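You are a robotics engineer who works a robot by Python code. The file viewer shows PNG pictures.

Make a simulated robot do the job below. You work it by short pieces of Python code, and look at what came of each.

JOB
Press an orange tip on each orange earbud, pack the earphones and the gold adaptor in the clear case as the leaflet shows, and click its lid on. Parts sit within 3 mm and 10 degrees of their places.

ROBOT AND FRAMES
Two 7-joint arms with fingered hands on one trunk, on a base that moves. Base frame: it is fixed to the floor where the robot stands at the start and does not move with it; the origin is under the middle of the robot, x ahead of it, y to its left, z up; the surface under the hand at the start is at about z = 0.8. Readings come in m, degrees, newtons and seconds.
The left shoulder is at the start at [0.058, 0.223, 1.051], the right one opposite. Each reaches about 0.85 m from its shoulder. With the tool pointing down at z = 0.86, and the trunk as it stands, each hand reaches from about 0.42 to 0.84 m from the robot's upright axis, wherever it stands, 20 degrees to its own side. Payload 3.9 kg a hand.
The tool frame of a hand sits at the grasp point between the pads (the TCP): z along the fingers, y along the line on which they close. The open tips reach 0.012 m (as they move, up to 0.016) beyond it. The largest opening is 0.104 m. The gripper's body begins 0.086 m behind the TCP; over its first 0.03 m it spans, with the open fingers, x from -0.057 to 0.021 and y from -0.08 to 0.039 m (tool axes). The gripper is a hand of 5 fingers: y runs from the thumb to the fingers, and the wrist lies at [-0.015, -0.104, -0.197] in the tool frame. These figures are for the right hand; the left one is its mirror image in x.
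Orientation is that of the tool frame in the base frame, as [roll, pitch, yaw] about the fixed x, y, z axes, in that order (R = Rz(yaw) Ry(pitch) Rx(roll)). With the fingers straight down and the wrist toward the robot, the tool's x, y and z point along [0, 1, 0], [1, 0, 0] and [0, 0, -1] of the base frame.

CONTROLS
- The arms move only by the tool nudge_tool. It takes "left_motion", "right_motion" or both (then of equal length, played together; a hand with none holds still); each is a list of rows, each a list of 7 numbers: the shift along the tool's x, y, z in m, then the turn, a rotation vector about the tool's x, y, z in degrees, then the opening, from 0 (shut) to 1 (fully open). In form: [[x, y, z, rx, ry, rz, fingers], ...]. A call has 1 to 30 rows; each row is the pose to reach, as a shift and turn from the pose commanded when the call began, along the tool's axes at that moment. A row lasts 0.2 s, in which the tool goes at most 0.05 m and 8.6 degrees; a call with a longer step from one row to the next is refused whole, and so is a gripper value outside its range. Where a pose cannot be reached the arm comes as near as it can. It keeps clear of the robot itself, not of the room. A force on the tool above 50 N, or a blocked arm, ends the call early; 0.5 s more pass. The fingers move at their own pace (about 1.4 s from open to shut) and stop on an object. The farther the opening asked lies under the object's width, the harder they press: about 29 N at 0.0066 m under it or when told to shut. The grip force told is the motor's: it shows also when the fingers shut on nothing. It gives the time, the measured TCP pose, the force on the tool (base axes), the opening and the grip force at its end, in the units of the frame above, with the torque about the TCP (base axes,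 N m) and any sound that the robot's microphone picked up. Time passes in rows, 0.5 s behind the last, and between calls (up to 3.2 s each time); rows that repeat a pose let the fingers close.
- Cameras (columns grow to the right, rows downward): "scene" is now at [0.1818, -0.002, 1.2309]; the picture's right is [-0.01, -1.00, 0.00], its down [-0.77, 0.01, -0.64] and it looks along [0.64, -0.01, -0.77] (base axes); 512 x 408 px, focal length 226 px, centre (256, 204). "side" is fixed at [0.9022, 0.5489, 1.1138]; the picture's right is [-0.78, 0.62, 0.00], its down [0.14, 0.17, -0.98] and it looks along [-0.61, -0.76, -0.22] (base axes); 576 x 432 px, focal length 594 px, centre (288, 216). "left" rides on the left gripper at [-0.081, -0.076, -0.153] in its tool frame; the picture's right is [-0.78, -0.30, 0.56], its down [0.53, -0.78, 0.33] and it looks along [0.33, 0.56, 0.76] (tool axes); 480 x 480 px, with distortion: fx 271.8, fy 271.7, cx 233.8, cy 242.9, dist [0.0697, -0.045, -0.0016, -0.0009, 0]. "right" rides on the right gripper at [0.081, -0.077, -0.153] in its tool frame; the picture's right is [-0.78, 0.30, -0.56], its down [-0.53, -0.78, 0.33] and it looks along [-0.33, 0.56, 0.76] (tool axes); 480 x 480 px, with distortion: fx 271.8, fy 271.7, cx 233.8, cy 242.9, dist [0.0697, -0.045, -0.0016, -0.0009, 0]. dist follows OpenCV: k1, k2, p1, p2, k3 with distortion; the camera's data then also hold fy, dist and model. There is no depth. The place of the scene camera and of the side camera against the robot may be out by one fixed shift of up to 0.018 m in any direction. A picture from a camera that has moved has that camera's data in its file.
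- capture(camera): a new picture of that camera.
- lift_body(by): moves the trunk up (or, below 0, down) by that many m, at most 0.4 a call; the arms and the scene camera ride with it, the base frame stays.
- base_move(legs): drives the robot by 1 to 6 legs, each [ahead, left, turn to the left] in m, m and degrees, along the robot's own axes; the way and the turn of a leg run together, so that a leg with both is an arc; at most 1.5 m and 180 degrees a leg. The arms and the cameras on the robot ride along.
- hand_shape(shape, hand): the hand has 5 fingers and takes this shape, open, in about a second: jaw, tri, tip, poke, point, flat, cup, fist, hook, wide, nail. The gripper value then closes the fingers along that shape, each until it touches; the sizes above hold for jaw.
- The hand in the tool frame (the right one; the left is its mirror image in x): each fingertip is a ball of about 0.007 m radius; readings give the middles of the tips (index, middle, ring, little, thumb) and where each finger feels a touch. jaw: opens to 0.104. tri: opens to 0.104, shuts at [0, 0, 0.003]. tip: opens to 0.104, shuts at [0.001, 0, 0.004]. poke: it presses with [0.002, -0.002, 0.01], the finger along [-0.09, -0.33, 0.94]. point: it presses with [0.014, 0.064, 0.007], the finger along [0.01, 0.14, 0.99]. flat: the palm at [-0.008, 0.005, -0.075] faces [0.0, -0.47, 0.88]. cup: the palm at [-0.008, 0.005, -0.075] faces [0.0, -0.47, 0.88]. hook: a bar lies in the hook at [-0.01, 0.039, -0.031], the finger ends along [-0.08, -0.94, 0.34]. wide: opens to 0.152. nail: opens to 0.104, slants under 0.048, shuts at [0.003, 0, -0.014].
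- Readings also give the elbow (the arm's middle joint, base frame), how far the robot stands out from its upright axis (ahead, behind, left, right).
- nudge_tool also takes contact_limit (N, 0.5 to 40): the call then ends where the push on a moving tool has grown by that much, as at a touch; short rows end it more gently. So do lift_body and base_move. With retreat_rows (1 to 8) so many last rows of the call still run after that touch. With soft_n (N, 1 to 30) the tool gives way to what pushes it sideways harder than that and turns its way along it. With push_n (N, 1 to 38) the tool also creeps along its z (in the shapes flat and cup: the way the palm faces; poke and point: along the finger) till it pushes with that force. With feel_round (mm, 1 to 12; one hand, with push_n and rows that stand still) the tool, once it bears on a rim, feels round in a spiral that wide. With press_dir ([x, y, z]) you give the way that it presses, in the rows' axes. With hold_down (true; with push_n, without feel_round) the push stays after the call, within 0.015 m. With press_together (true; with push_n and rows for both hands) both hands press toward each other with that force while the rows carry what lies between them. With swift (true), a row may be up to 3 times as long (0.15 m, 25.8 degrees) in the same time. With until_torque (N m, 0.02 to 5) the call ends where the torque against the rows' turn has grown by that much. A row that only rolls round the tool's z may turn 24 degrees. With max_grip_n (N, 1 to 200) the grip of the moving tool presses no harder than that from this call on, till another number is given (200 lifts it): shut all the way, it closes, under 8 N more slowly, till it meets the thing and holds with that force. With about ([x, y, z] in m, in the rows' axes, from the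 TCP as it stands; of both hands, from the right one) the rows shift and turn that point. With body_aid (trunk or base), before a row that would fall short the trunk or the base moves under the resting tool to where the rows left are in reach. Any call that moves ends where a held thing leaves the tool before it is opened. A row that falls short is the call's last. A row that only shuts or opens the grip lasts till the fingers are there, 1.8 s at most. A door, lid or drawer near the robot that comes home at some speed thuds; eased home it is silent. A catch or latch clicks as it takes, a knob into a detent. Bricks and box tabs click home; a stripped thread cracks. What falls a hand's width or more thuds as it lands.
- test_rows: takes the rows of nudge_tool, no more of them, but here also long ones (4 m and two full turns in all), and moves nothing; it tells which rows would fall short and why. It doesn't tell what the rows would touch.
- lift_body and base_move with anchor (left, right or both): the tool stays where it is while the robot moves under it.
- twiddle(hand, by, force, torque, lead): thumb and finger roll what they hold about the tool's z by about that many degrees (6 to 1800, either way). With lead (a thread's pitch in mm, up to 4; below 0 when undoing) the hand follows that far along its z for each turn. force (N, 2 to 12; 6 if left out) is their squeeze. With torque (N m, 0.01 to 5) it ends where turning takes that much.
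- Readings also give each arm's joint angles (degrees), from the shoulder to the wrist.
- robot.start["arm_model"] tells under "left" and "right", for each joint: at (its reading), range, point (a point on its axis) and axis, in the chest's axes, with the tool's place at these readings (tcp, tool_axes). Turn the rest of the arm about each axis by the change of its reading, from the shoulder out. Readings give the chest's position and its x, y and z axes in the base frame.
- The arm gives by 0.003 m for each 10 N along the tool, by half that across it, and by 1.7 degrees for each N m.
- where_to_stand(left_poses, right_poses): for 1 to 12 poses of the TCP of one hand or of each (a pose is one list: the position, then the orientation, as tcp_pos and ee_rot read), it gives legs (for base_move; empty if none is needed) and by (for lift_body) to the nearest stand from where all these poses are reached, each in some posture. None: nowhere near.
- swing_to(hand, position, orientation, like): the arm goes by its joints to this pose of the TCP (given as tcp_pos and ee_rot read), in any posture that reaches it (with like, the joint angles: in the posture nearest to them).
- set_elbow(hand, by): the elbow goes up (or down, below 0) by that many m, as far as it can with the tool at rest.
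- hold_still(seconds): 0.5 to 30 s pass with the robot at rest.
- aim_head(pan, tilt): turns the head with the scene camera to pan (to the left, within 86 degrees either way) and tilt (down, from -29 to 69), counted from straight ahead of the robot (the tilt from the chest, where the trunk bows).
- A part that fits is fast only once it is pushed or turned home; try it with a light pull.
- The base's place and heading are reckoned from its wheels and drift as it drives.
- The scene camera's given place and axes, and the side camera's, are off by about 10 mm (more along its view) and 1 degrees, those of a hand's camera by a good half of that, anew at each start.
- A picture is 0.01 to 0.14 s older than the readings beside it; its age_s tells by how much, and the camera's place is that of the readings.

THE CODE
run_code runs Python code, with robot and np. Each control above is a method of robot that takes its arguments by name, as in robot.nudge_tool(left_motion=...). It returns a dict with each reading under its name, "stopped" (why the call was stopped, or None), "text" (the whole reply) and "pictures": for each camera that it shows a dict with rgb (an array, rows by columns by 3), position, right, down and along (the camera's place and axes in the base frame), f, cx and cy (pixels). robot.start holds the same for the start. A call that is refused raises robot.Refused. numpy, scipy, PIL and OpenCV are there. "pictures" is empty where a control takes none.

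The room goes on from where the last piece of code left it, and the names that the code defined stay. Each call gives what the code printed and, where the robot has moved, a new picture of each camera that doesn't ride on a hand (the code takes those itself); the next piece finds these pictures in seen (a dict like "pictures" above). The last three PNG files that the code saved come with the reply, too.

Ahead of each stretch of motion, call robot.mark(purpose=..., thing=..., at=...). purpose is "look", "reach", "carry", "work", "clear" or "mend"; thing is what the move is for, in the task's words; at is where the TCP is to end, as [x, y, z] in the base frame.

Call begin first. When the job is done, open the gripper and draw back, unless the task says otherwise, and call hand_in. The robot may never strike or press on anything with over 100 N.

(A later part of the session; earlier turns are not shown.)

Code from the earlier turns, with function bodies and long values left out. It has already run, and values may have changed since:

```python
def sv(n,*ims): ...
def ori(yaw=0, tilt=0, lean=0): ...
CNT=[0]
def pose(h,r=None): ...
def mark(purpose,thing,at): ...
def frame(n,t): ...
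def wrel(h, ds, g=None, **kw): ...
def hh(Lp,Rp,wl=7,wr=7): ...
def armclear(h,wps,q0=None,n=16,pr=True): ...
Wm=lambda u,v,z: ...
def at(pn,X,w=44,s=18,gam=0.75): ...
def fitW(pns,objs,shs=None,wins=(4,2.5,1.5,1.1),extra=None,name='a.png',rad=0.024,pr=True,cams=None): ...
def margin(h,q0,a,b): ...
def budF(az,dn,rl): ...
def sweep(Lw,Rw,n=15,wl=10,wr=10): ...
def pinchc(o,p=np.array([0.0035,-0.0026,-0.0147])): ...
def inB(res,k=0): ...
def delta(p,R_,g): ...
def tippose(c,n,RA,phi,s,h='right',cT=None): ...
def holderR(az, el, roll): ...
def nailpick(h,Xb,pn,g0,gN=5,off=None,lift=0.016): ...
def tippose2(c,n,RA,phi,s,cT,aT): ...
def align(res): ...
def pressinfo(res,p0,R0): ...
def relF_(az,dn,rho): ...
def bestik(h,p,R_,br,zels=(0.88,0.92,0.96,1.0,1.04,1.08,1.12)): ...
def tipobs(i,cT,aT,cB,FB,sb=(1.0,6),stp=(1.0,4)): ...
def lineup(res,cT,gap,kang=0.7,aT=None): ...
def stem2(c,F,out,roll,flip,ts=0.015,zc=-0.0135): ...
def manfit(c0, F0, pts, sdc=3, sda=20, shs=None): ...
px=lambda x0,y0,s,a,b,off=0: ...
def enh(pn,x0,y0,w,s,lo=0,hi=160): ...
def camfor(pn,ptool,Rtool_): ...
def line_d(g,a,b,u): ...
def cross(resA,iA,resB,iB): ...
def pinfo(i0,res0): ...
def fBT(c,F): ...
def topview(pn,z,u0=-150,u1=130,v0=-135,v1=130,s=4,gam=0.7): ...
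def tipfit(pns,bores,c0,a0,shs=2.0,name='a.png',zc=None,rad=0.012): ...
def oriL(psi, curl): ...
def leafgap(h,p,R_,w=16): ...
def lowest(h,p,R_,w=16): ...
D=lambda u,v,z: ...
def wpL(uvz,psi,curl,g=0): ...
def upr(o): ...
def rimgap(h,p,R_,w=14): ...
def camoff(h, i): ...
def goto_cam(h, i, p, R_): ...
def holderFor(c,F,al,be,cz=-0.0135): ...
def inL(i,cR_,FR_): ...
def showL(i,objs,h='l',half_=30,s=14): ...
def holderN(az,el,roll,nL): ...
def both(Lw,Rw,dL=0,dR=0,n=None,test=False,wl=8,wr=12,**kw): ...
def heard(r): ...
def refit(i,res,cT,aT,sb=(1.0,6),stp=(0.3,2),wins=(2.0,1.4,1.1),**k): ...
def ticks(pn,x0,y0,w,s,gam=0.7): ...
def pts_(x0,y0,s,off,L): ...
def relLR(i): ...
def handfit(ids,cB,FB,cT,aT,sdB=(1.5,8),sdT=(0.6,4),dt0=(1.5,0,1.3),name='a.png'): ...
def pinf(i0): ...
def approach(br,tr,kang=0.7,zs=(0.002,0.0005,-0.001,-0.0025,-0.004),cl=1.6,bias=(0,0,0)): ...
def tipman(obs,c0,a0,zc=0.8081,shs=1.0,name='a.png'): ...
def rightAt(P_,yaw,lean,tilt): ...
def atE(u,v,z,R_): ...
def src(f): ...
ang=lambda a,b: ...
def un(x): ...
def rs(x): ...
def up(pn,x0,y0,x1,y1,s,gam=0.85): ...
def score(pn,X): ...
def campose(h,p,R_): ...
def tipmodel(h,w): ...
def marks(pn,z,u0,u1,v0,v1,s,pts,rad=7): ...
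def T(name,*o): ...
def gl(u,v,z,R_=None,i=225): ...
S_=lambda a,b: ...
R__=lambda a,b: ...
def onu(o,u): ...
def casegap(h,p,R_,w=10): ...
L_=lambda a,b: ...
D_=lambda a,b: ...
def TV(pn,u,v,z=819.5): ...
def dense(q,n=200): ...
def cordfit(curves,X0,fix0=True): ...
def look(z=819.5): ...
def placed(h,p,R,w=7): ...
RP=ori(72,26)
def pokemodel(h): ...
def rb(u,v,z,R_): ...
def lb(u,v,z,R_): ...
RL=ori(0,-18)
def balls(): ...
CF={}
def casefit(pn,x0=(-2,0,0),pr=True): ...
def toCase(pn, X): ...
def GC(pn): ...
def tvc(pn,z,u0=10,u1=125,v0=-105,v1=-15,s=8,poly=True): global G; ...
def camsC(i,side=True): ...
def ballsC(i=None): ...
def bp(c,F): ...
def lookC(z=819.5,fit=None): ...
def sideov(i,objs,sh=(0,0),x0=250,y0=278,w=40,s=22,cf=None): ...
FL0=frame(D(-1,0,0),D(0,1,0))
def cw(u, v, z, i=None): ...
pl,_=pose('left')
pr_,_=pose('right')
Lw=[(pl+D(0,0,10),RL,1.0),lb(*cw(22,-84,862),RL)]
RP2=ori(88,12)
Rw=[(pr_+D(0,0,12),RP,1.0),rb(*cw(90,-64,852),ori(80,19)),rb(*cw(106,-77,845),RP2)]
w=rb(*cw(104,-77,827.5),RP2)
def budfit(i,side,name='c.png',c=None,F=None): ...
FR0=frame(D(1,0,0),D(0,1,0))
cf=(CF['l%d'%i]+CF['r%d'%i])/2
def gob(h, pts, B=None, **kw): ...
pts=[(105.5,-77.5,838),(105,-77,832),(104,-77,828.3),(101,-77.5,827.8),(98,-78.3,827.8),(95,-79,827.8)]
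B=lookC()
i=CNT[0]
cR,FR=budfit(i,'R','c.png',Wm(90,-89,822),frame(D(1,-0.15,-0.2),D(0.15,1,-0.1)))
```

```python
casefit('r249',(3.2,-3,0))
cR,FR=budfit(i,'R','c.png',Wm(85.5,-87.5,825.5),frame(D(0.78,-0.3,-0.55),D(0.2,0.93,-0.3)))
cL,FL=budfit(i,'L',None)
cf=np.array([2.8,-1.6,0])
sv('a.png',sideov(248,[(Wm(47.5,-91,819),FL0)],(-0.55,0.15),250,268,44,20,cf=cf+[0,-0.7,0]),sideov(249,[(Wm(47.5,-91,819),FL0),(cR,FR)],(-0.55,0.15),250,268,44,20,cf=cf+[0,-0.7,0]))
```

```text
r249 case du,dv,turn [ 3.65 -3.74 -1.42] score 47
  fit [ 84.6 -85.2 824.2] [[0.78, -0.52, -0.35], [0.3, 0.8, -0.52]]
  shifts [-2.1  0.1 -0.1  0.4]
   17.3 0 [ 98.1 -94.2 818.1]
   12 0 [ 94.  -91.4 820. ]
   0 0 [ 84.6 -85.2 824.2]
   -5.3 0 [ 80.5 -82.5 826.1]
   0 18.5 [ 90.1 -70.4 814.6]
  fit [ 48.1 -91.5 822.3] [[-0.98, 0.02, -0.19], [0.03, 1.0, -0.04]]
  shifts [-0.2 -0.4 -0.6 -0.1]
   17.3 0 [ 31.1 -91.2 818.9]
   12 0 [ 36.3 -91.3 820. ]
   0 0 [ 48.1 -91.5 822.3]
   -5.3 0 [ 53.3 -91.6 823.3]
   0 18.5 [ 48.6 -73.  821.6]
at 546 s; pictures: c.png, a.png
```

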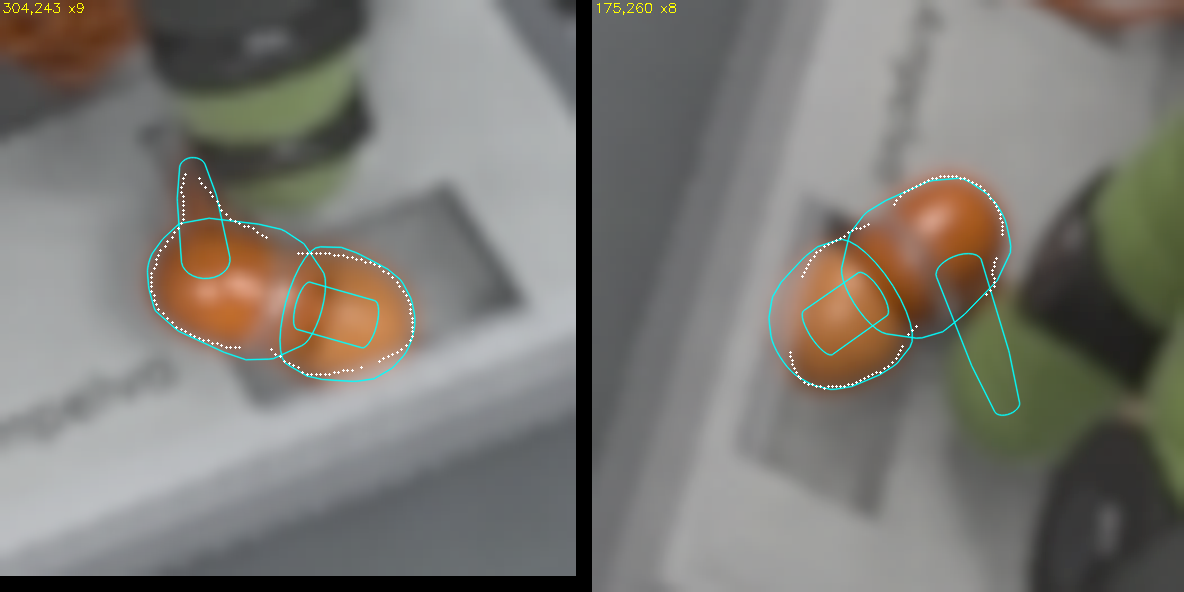

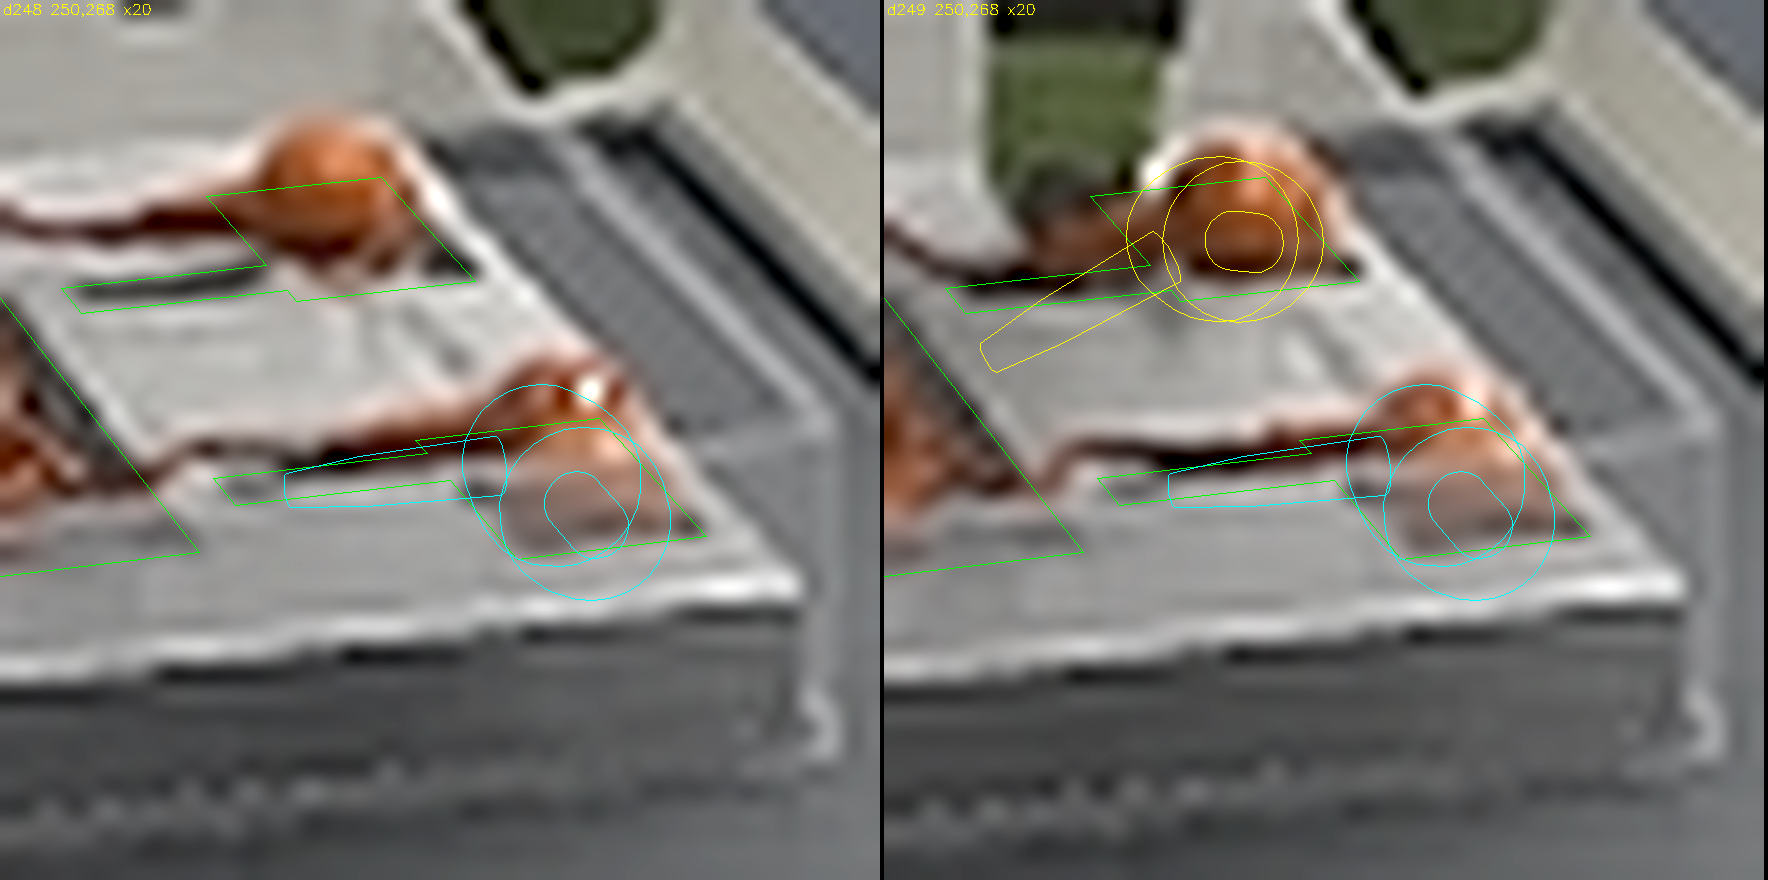

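```python
pts=[(96,-78,833),(95,-79,841),(89,-83,845),(83,-86.5,844)]
r=gob('right',pts,B,mk=('reach','right earbud'))
B=lookC(); i=CNT[0]
cR,FR=budfit(i,'R','c.png',Wm(86,-87.5,825),frame(D(0.8,-0.35,-0.45),D(0.3,0.93,-0.25)))
```

```text
hands [38. 38. 31. 25.] wall [17.0, 17.5, 15.5, 12.0]
stopped: None | clock 547.2 | {"right joints allow a turn about the tool's z of": [50.0, -190.0], 'stops so far': 1}
right uvz [ 88.293 -87.115 847.   ] rot [168.0, -0.4, 157.0] F [-0.6, 0.5, 0.5] T [0.02, 0.02, 0.0] w 0.0 gf 0.0 idx [0.0026, 0.0001, 0.0028] th [0.0054, -0.0029, -0.0411] q [76.5, 67.8, -71.1, 129.5, 89.7, -45.0, -9.9]
snap 250
l250 case du,dv,turn [ 1.91 -1.7  -0.71] score 81
r250 case du,dv,turn [ 2.77 -1.58 -1.72] score 52
left ball in case [ 21.  -85.2 863.8]
right ball in case [ 84.7 -87.1 845. ]
  fit [ 85.9 -86.1 826.2] [[0.71, -0.46, -0.53], [0.34, 0.89, -0.31]]
  shifts [-0.6  0.5  0.1  0.3]
   17.3 0 [ 98.2 -94.  817. ]
   12 0 [ 94.4 -91.6 819.8]
   0 0 [ 85.9 -86.1 826.2]
   -5.3 0 [ 82.1 -83.7 829. ]
   0 18.5 [ 92.1 -69.7 820.4]
at 547 s; pictures: scene, side, a.png, b.png, c.png
```

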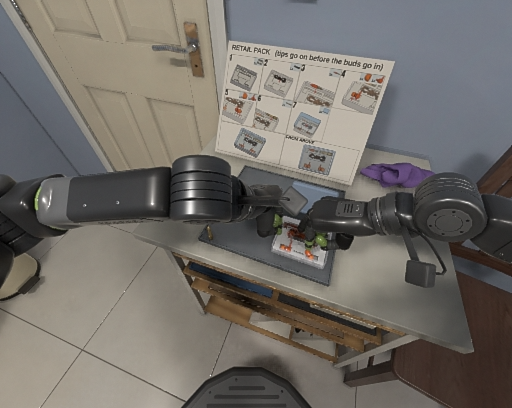

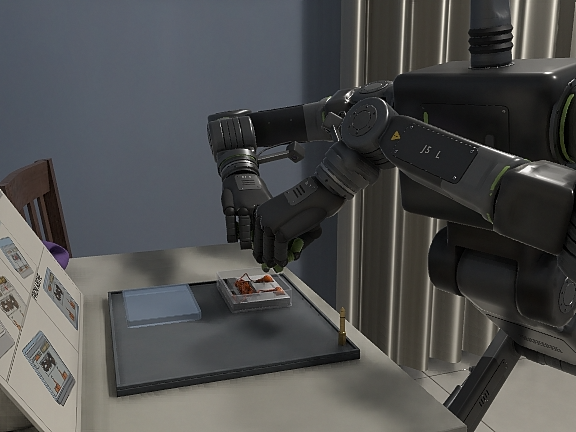

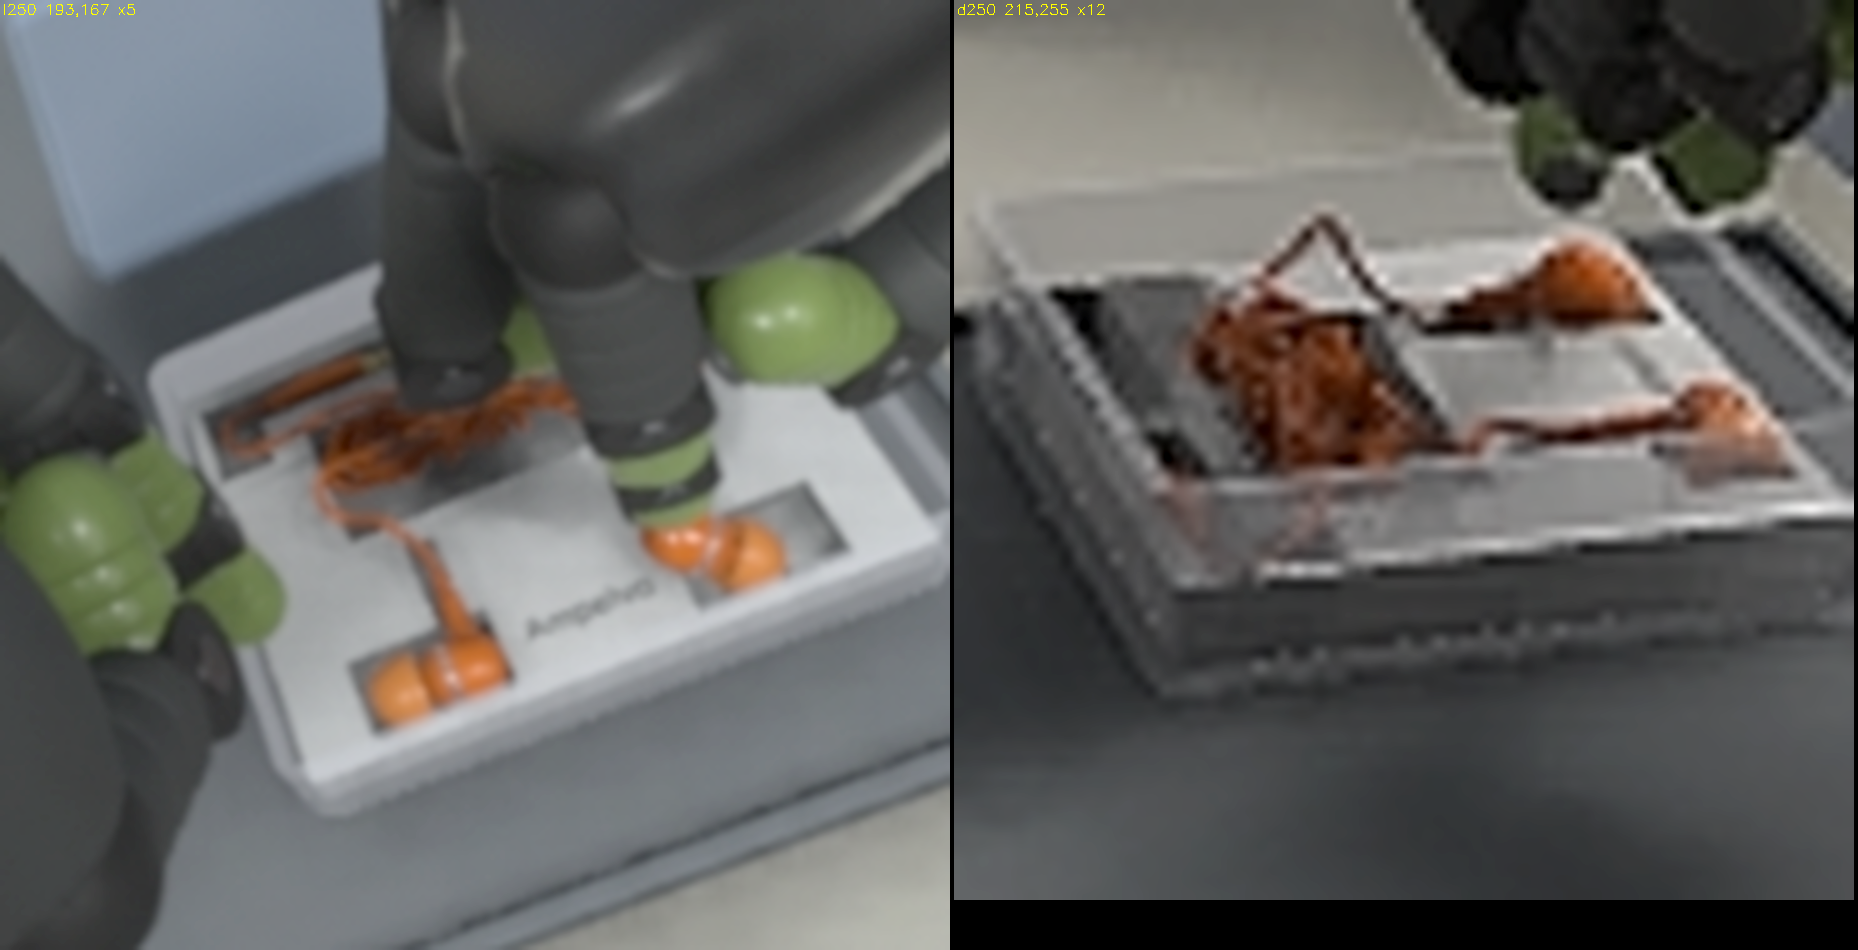

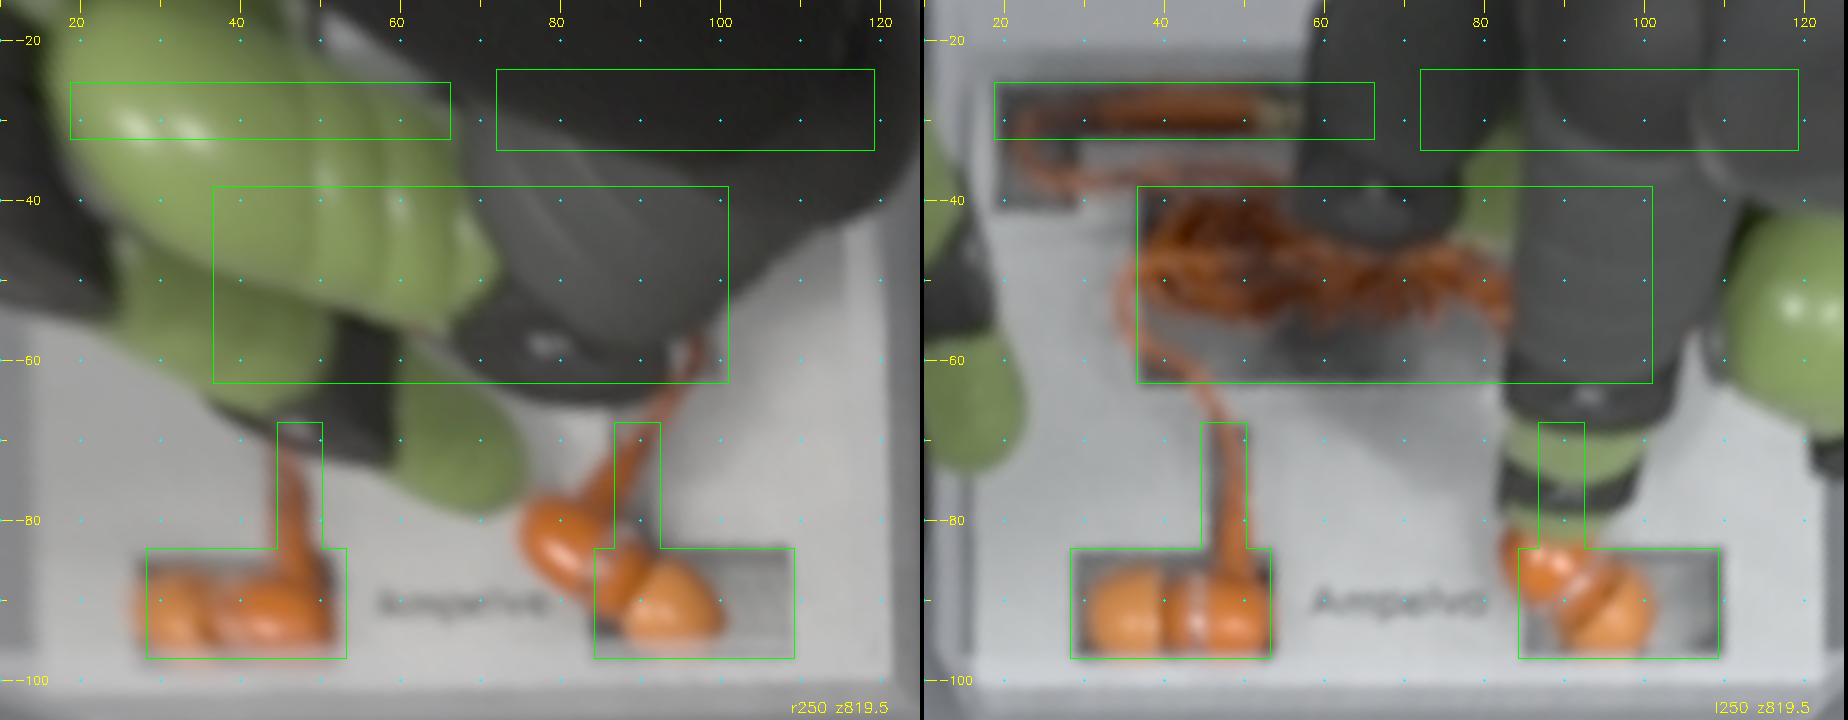

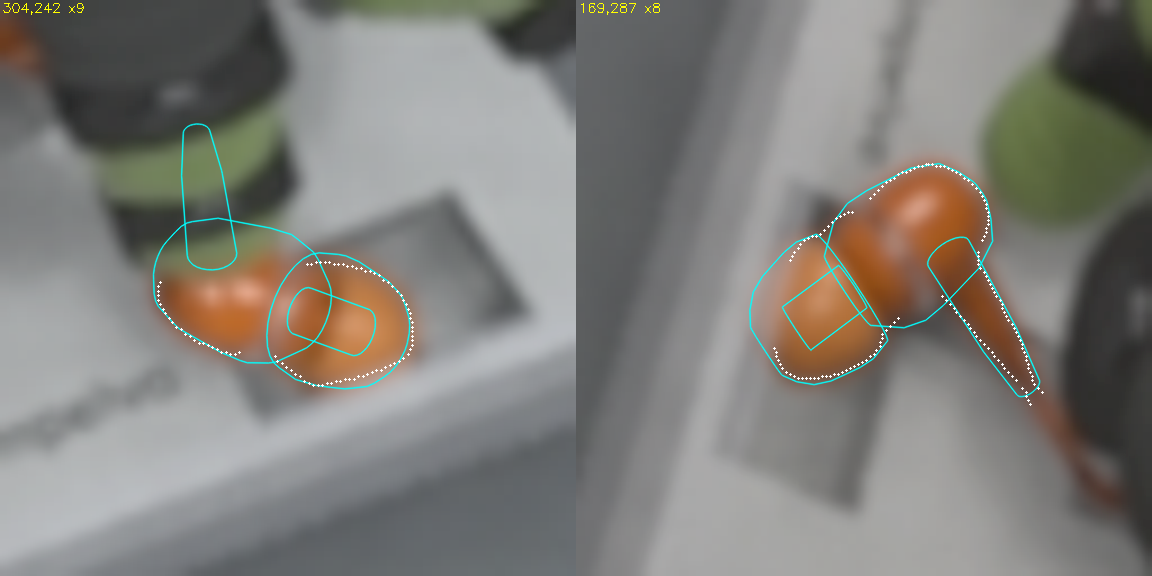

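```python
pts=[(84,-84.5,841),(84,-84,838),(85,-85.3,836.8),(86.3,-86.8,835.6),(87,-87.8,834),(87.3,-88.4,832.3),(87.3,-88.6,830.6)]
r=gob('right',pts,B,contact_limit=2.0,mk=('work','right earbud'))
B=lookC(); i=CNT[0]
cR,FR=budfit(i,'R','c.png',Wm(89.5,-90,820),frame(D(1,-0.15,-0.1),D(0.15,1,0)))
```

```text
hands [25. 24. 25. 26. 26. 26. 26.] wall [9.8, 9.3, 7.8, 6.2, 5.1, 4.3, 4.0]
stopped: stopped in row 6 (right hand): the force on the tool changed by as much as was asked; the commanded pose now lies on the row's line, as far along as the tool got | clock 548.9 | {'right_touch': [[0.0045, -0.0018, 0.0078], None, None, None, None], "right joints allow a turn about the tool's z of": [50.0, -190.0], 'stops so far': 1, 'stopped in row 6 (right hand)': "the force on the tool changed by as much as was asked; the commanded pose now lies on the row's line, as far along as the tool got"}
right uvz [ 89.904 -85.437 838.5  ] rot [168.0, -0.4, 157.0] F [1.2, 0.6, 0.4] T [-0.01, 0.0, 0.02] w 0.0 gf 0.0 idx [0.0027, 0.0008, 0.0027] th [0.0054, -0.0029, -0.0411] q [75.3, 68.0, -71.6, 129.2, 89.0, -44.0, -10.7]
snap 251
l251 case du,dv,turn [ 1.77 -1.94  0.04] score 83
r251 case du,dv,turn [ 2.14 -3.85  0.33] score 40
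left ball in case [ 21.1 -84.4 863.8]
right ball in case [ 85.3 -86.  836.9]
  fit [ 89.8 -88.2 820.8] [[0.78, -0.07, -0.62], [-0.05, 0.98, -0.18]]
  shifts [-0.2 -0.7 -0.6 -0.1]
   17.3 0 [103.4 -89.5 810.1]
   12 0 [ 99.2 -89.1 813.4]
   0 0 [ 89.8 -88.2 820.8]
   -5.3 0 [ 85.7 -87.8 824. ]
   0 18.5 [ 88.9 -70.  817.4]
at 549 s; pictures: scene, side, a.png, b.png, c.png
```

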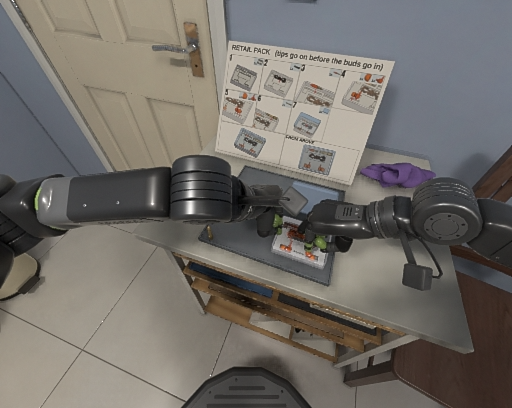

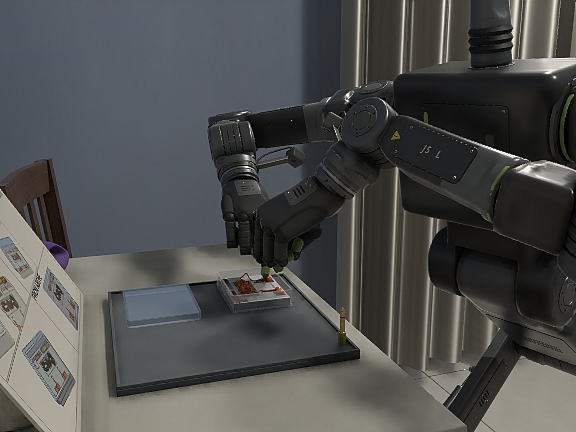

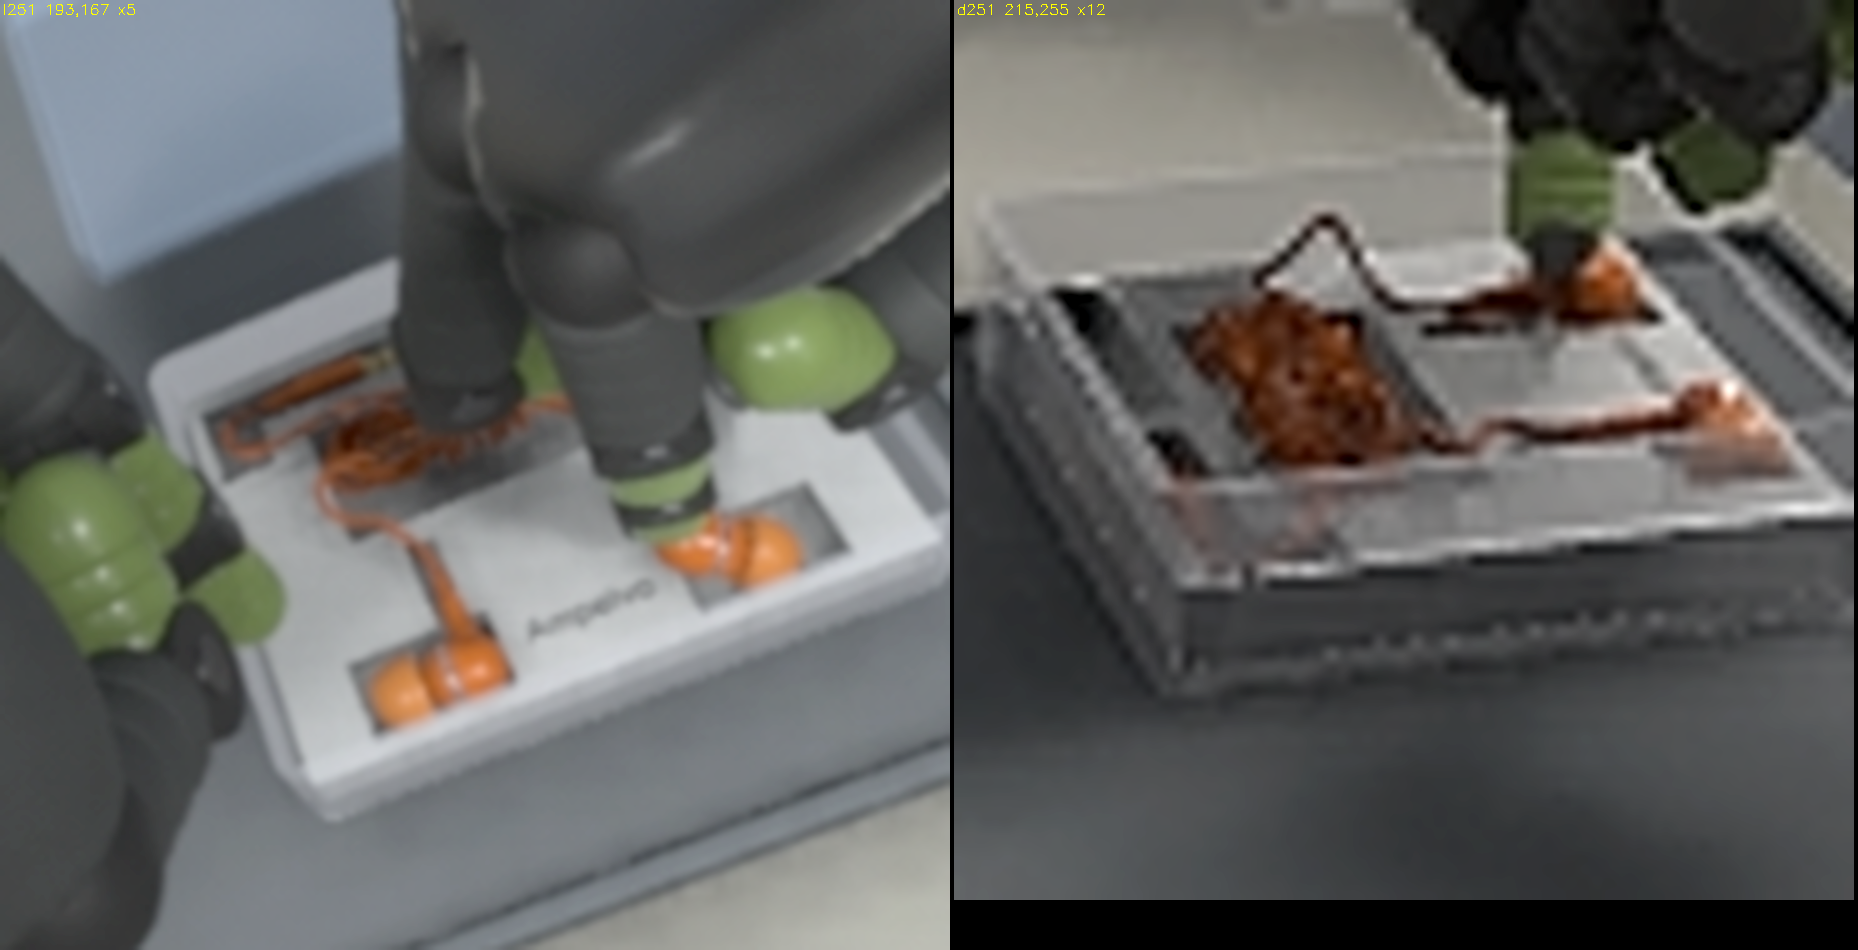

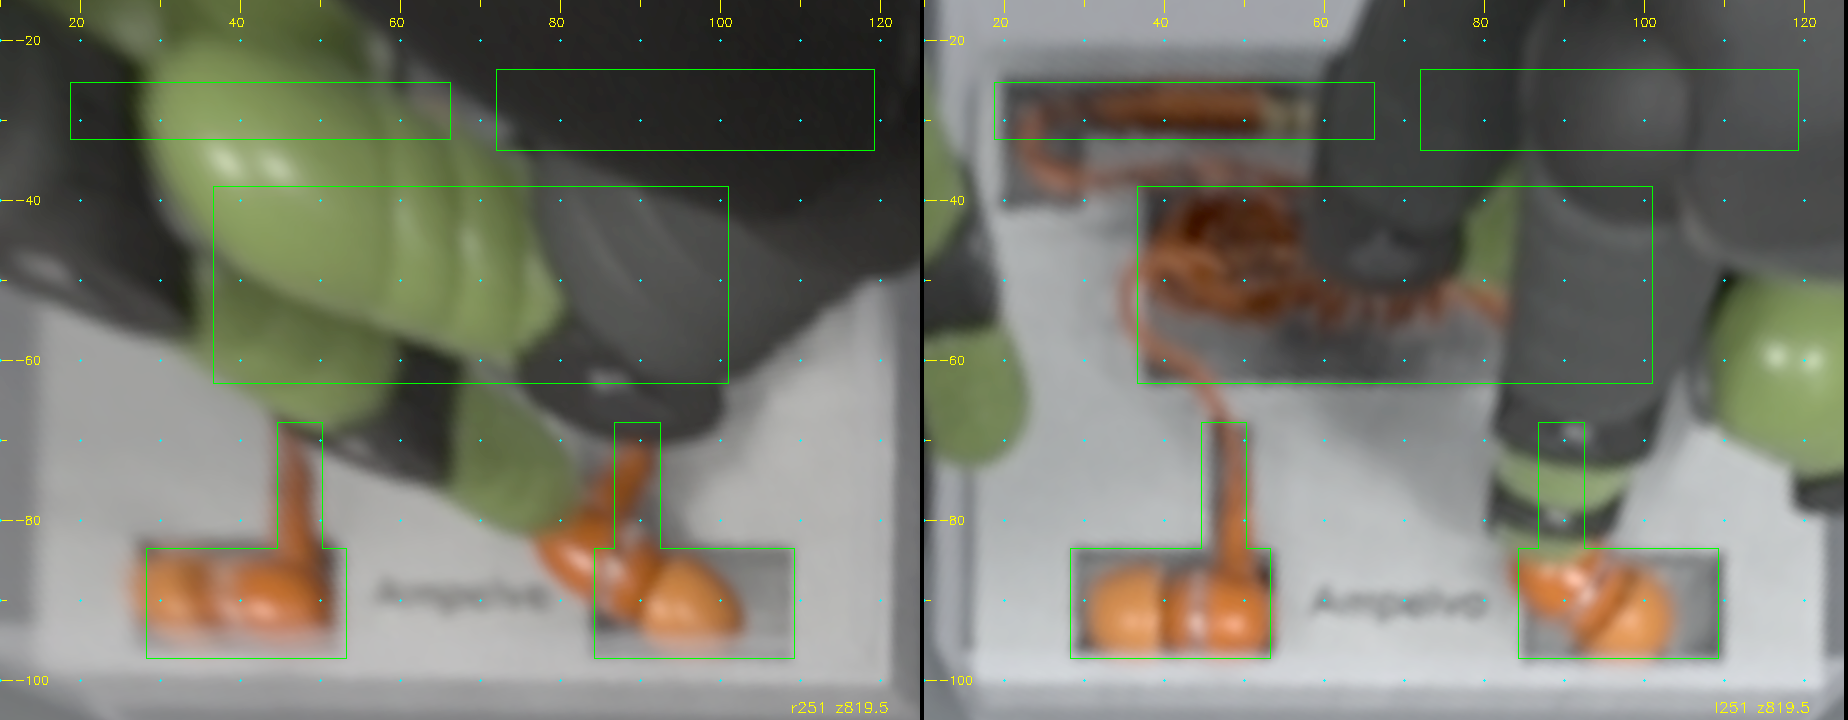

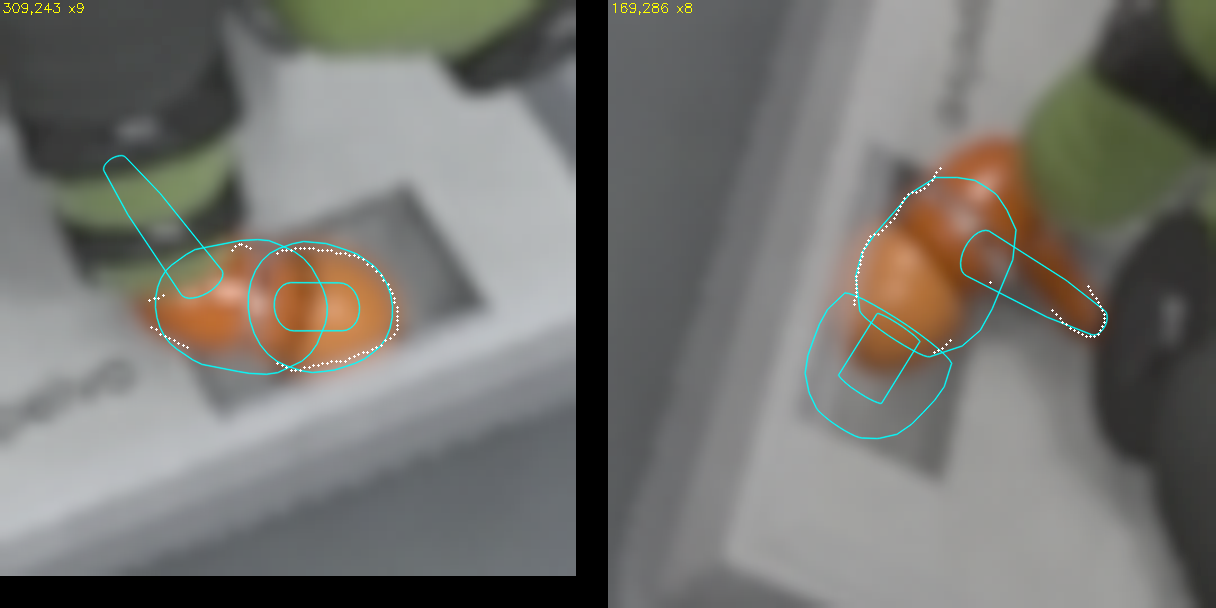

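```python
p,R_=pose('right'); ds=[D(1,-0.9,-0.2),D(2,-1.8,-0.6),D(3,-2.7,-1.3),D(4,-3.5,-2.3)]
mark('work','right earbud',p+ds[-1])
r=wrel('right',ds,contact_limit=3.0); heard(r)
B=lookC(); i=CNT[0]
sv('c.png',at('r%d'%i,Wm(97,-90,822),80,11),at('l%d'%i,Wm(97,-90,822),70,12))
```

```text
stopped: None | clock 550.2 | {'right_touch': [[0.0029, -0.0015, 0.008], None, None, None, None], "right joints allow a turn about the tool's z of": [40.0, -190.0], 'stops so far': 1}
right uvz [ 93.315 -87.675 836.4  ] rot [167.9, -0.4, 157.0] F [1.6, 0.6, 3.0] T [0.02, -0.01, 0.02] w 0.0 gf 0.0 idx [0.0026, 0.0013, 0.0029] th [0.0054, -0.0029, -0.0411] q [74.8, 69.0, -71.5, 130.0, 89.1, -43.5, -11.0]
snap 252
l252 case du,dv,turn [ 3.72 -3.38 -0.59] score 85
r252 case du,dv,turn [ 5.61 -4.76 -0.01] score 37
left ball in case [ 19.3 -83.5 863.9]
right ball in case [ 86.9 -87.9 835.2]
at 550 s; pictures: scene, side, a.png, b.png, c.png
```

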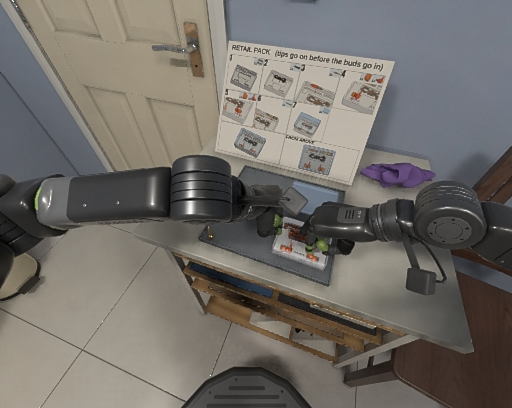

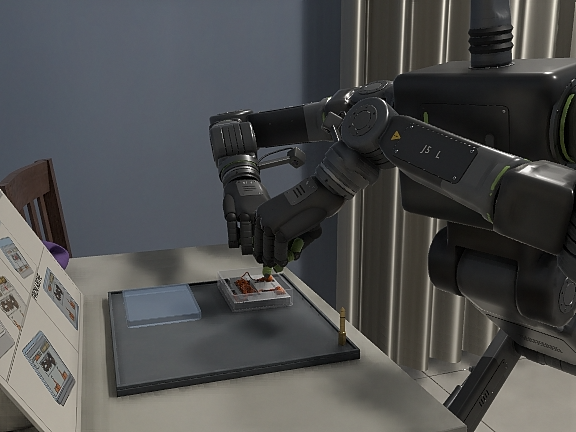

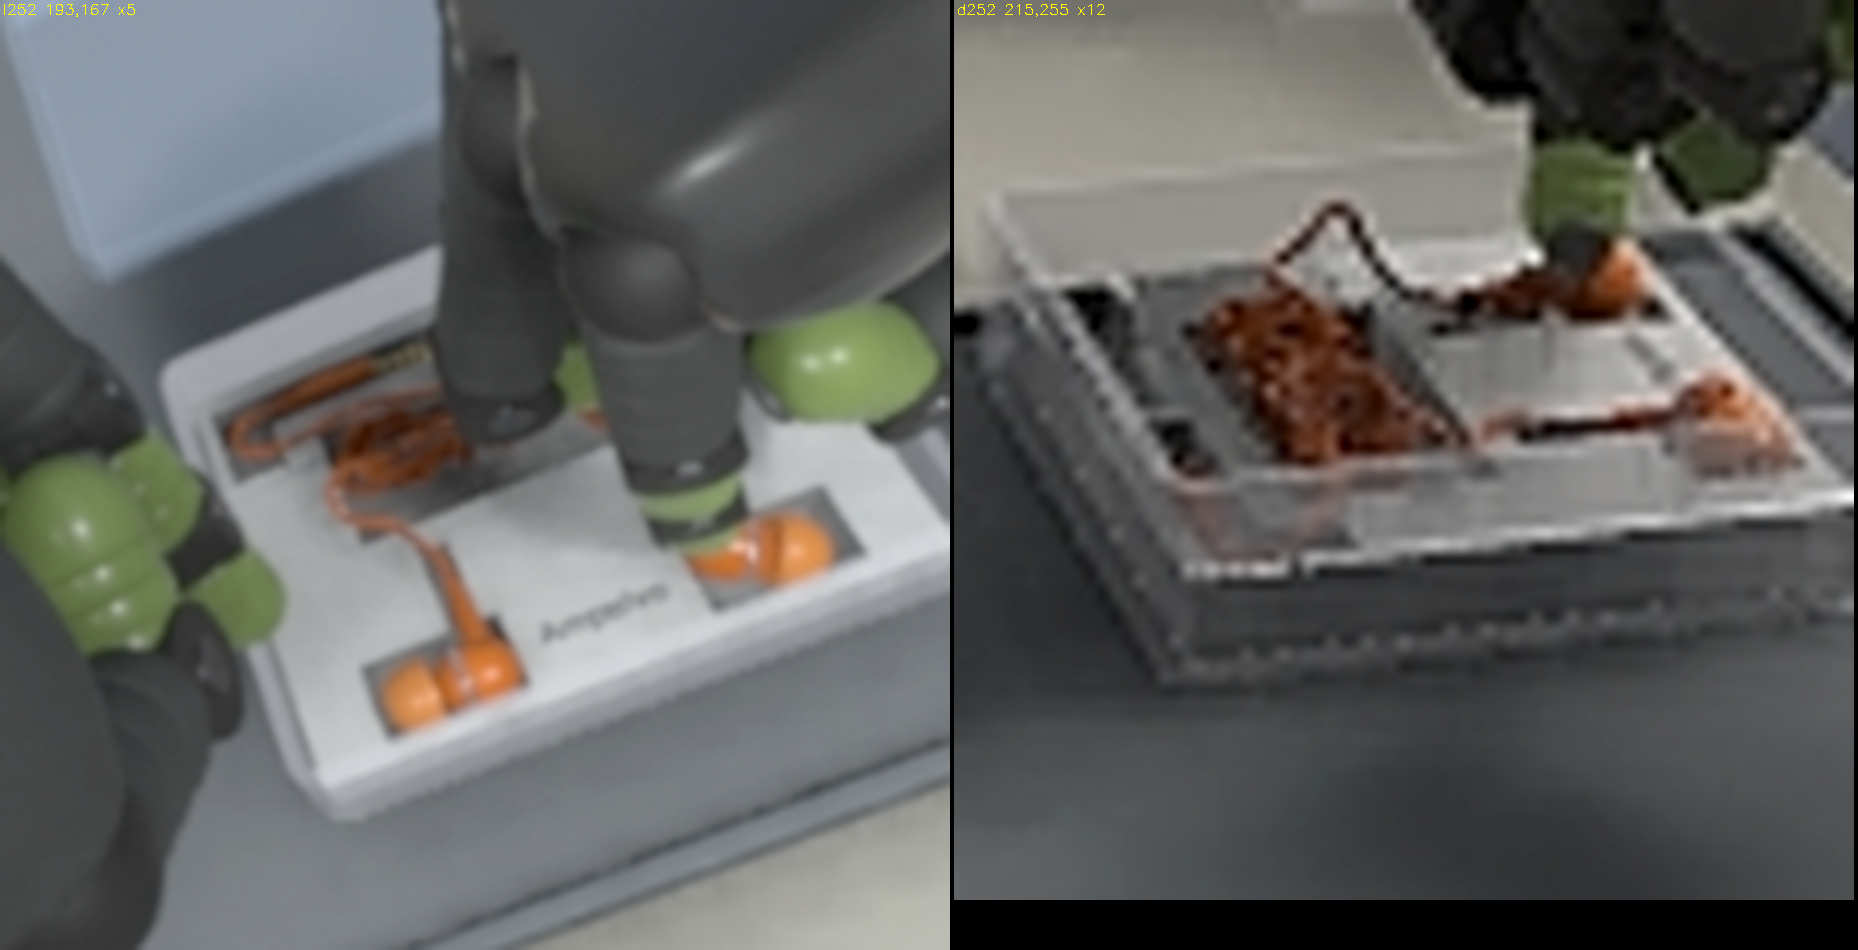

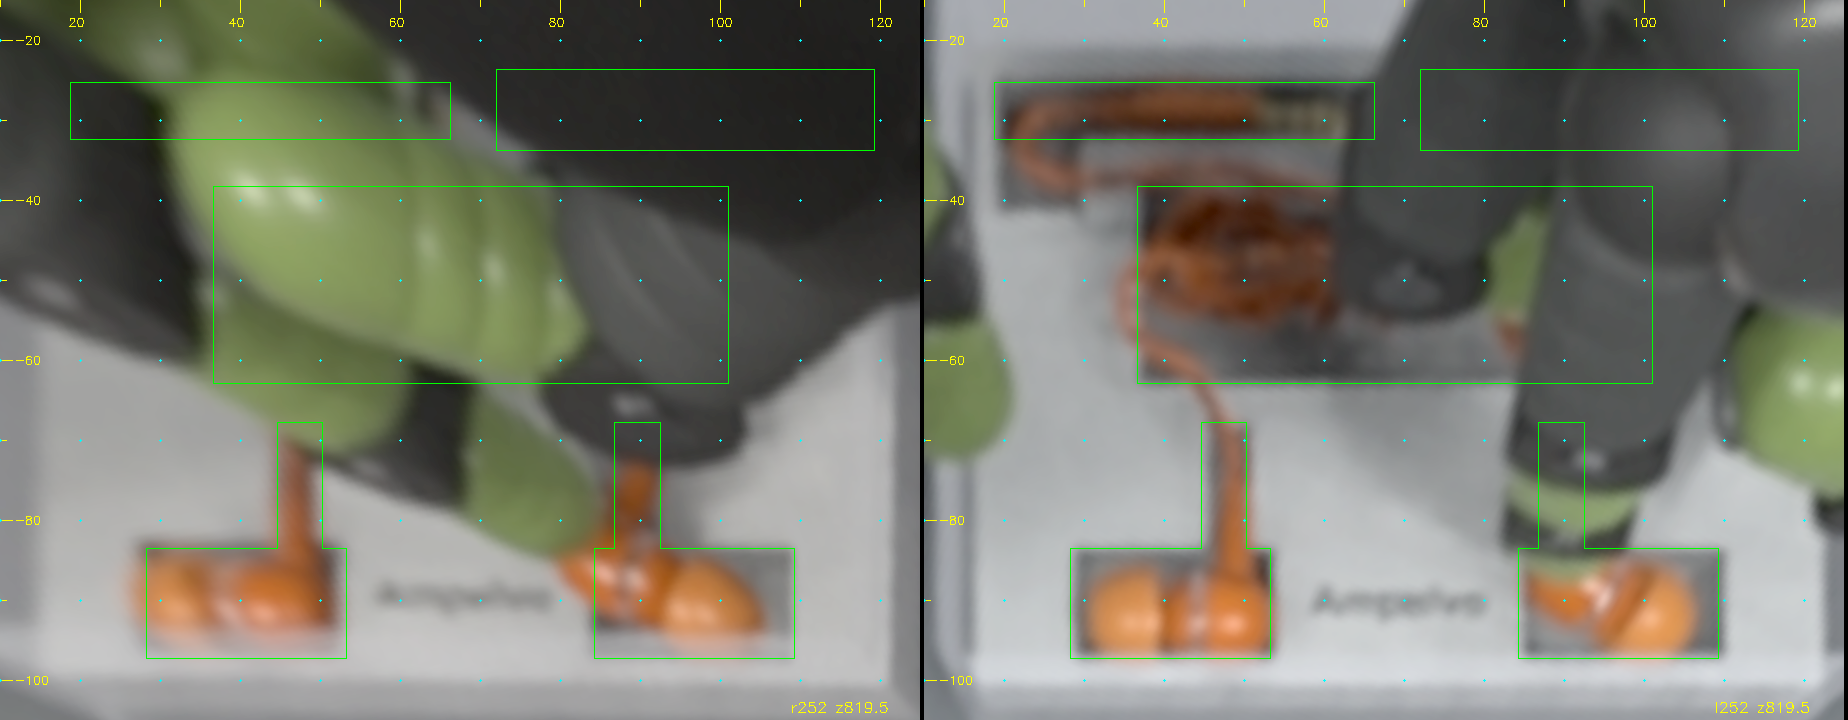

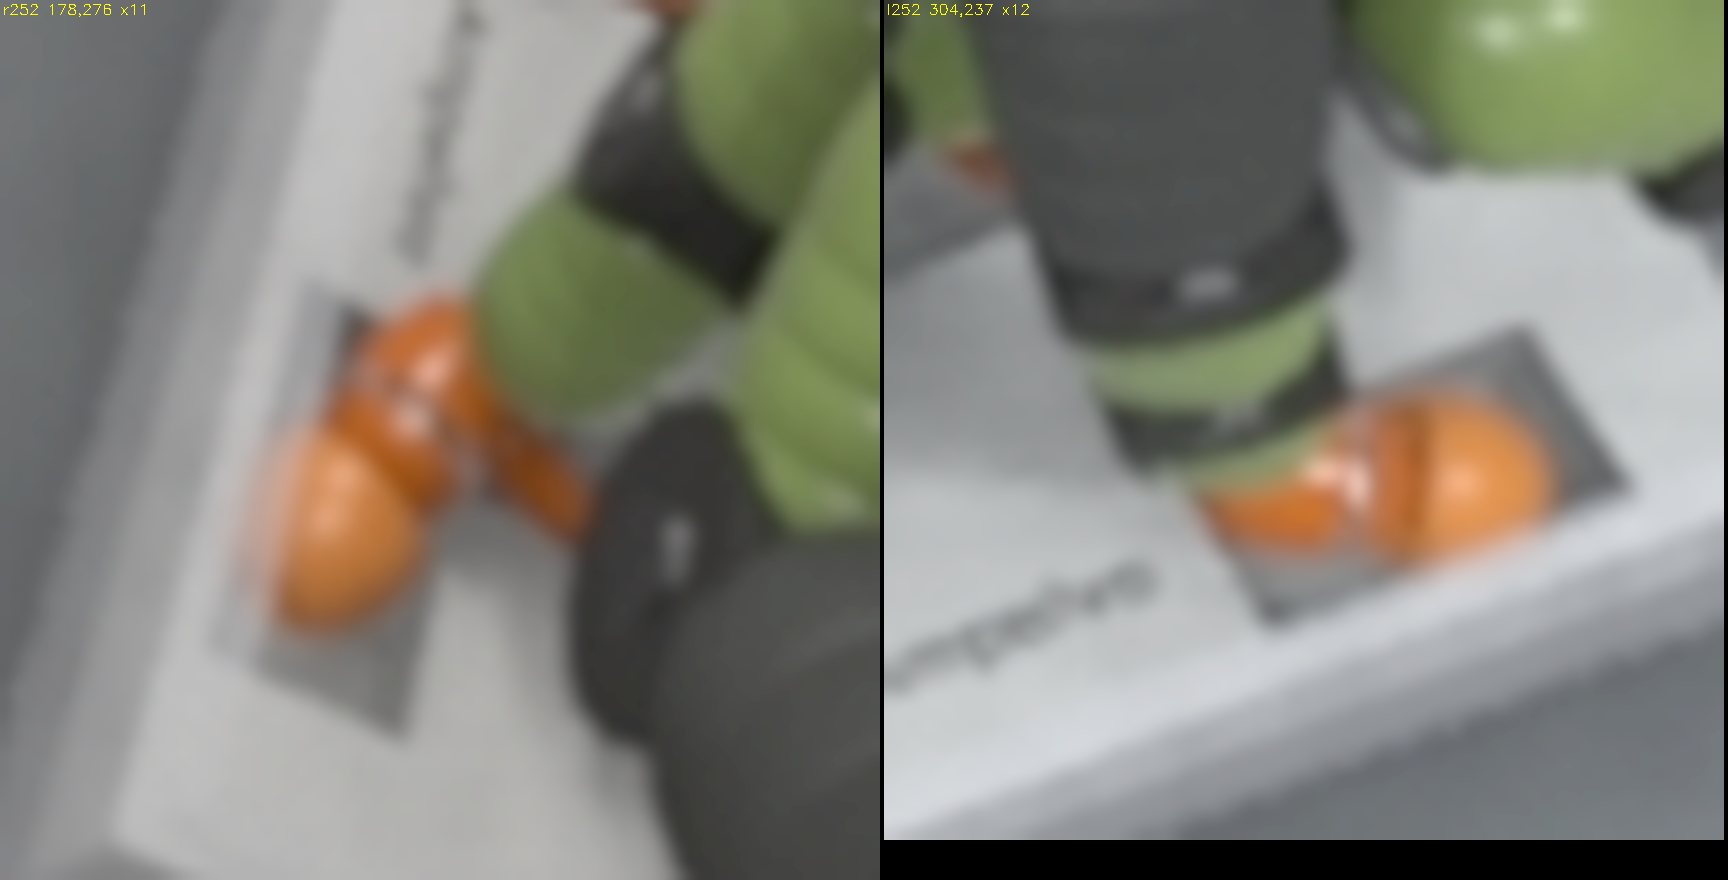

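```python
B['right']=np.array([87.5,-88,835.2])
pts=[(87,-87.5,839),(82,-84.5,839),(78,-82.3,836),(77,-81.8,829.5)]
r=gob('right',pts,B,contact_limit=2.0,mk=('reach','right earbud'))
B=lookC(); i=CNT[0]
cR,FR=budfit(i,'R','c.png',Wm(89,-88,823.5),frame(D(0.88,-0.3,-0.35),D(0.25,0.95,-0.1)))
```

```text
hands [29. 25. 21. 20.] wall [9.4, 12.3, 14.1, 14.0]
stopped: None | clock 551.6 | {"right joints allow a turn about the tool's z of": [140.0, -190.0], 'stops so far': 1}
right uvz [ 83.018 -84.19  830.8  ] rot [168.0, -0.4, 157.0] F [0.1, 0.1, -0.1] T [-0.03, -0.01, 0.0] w 0.0 gf 0.0 idx [0.0028, -0.0016, 0.0016] th [0.0056, -0.0046, -0.041] q [74.4, 66.3, -71.9, 128.2, 87.1, -43.6, -10.0]
snap 253
l253 case du,dv,turn [ 3.83 -3.35 -0.87] score 61
r253 case du,dv,turn [ 5.74 -4.19 -1.7 ] score 33
left ball in case [ 19.3 -83.8 863.9]
right ball in case [ 78.6 -83.5 830. ]
  fit [ 89.8 -86.9 819.5] [[0.96, -0.27, -0.12], [0.27, 0.96, 0.0]]
  shifts [0.  0.7 0.3 0.1]
   17.3 0 [106.3 -91.5 817.5]
   12 0 [101.3 -90.1 818.1]
   0 0 [ 89.8 -86.9 819.5]
   -5.3 0 [ 84.7 -85.5 820.2]
   0 18.5 [ 94.7 -69.1 819.6]
at 552 s; pictures: scene, side, a.png, b.png, c.png
```

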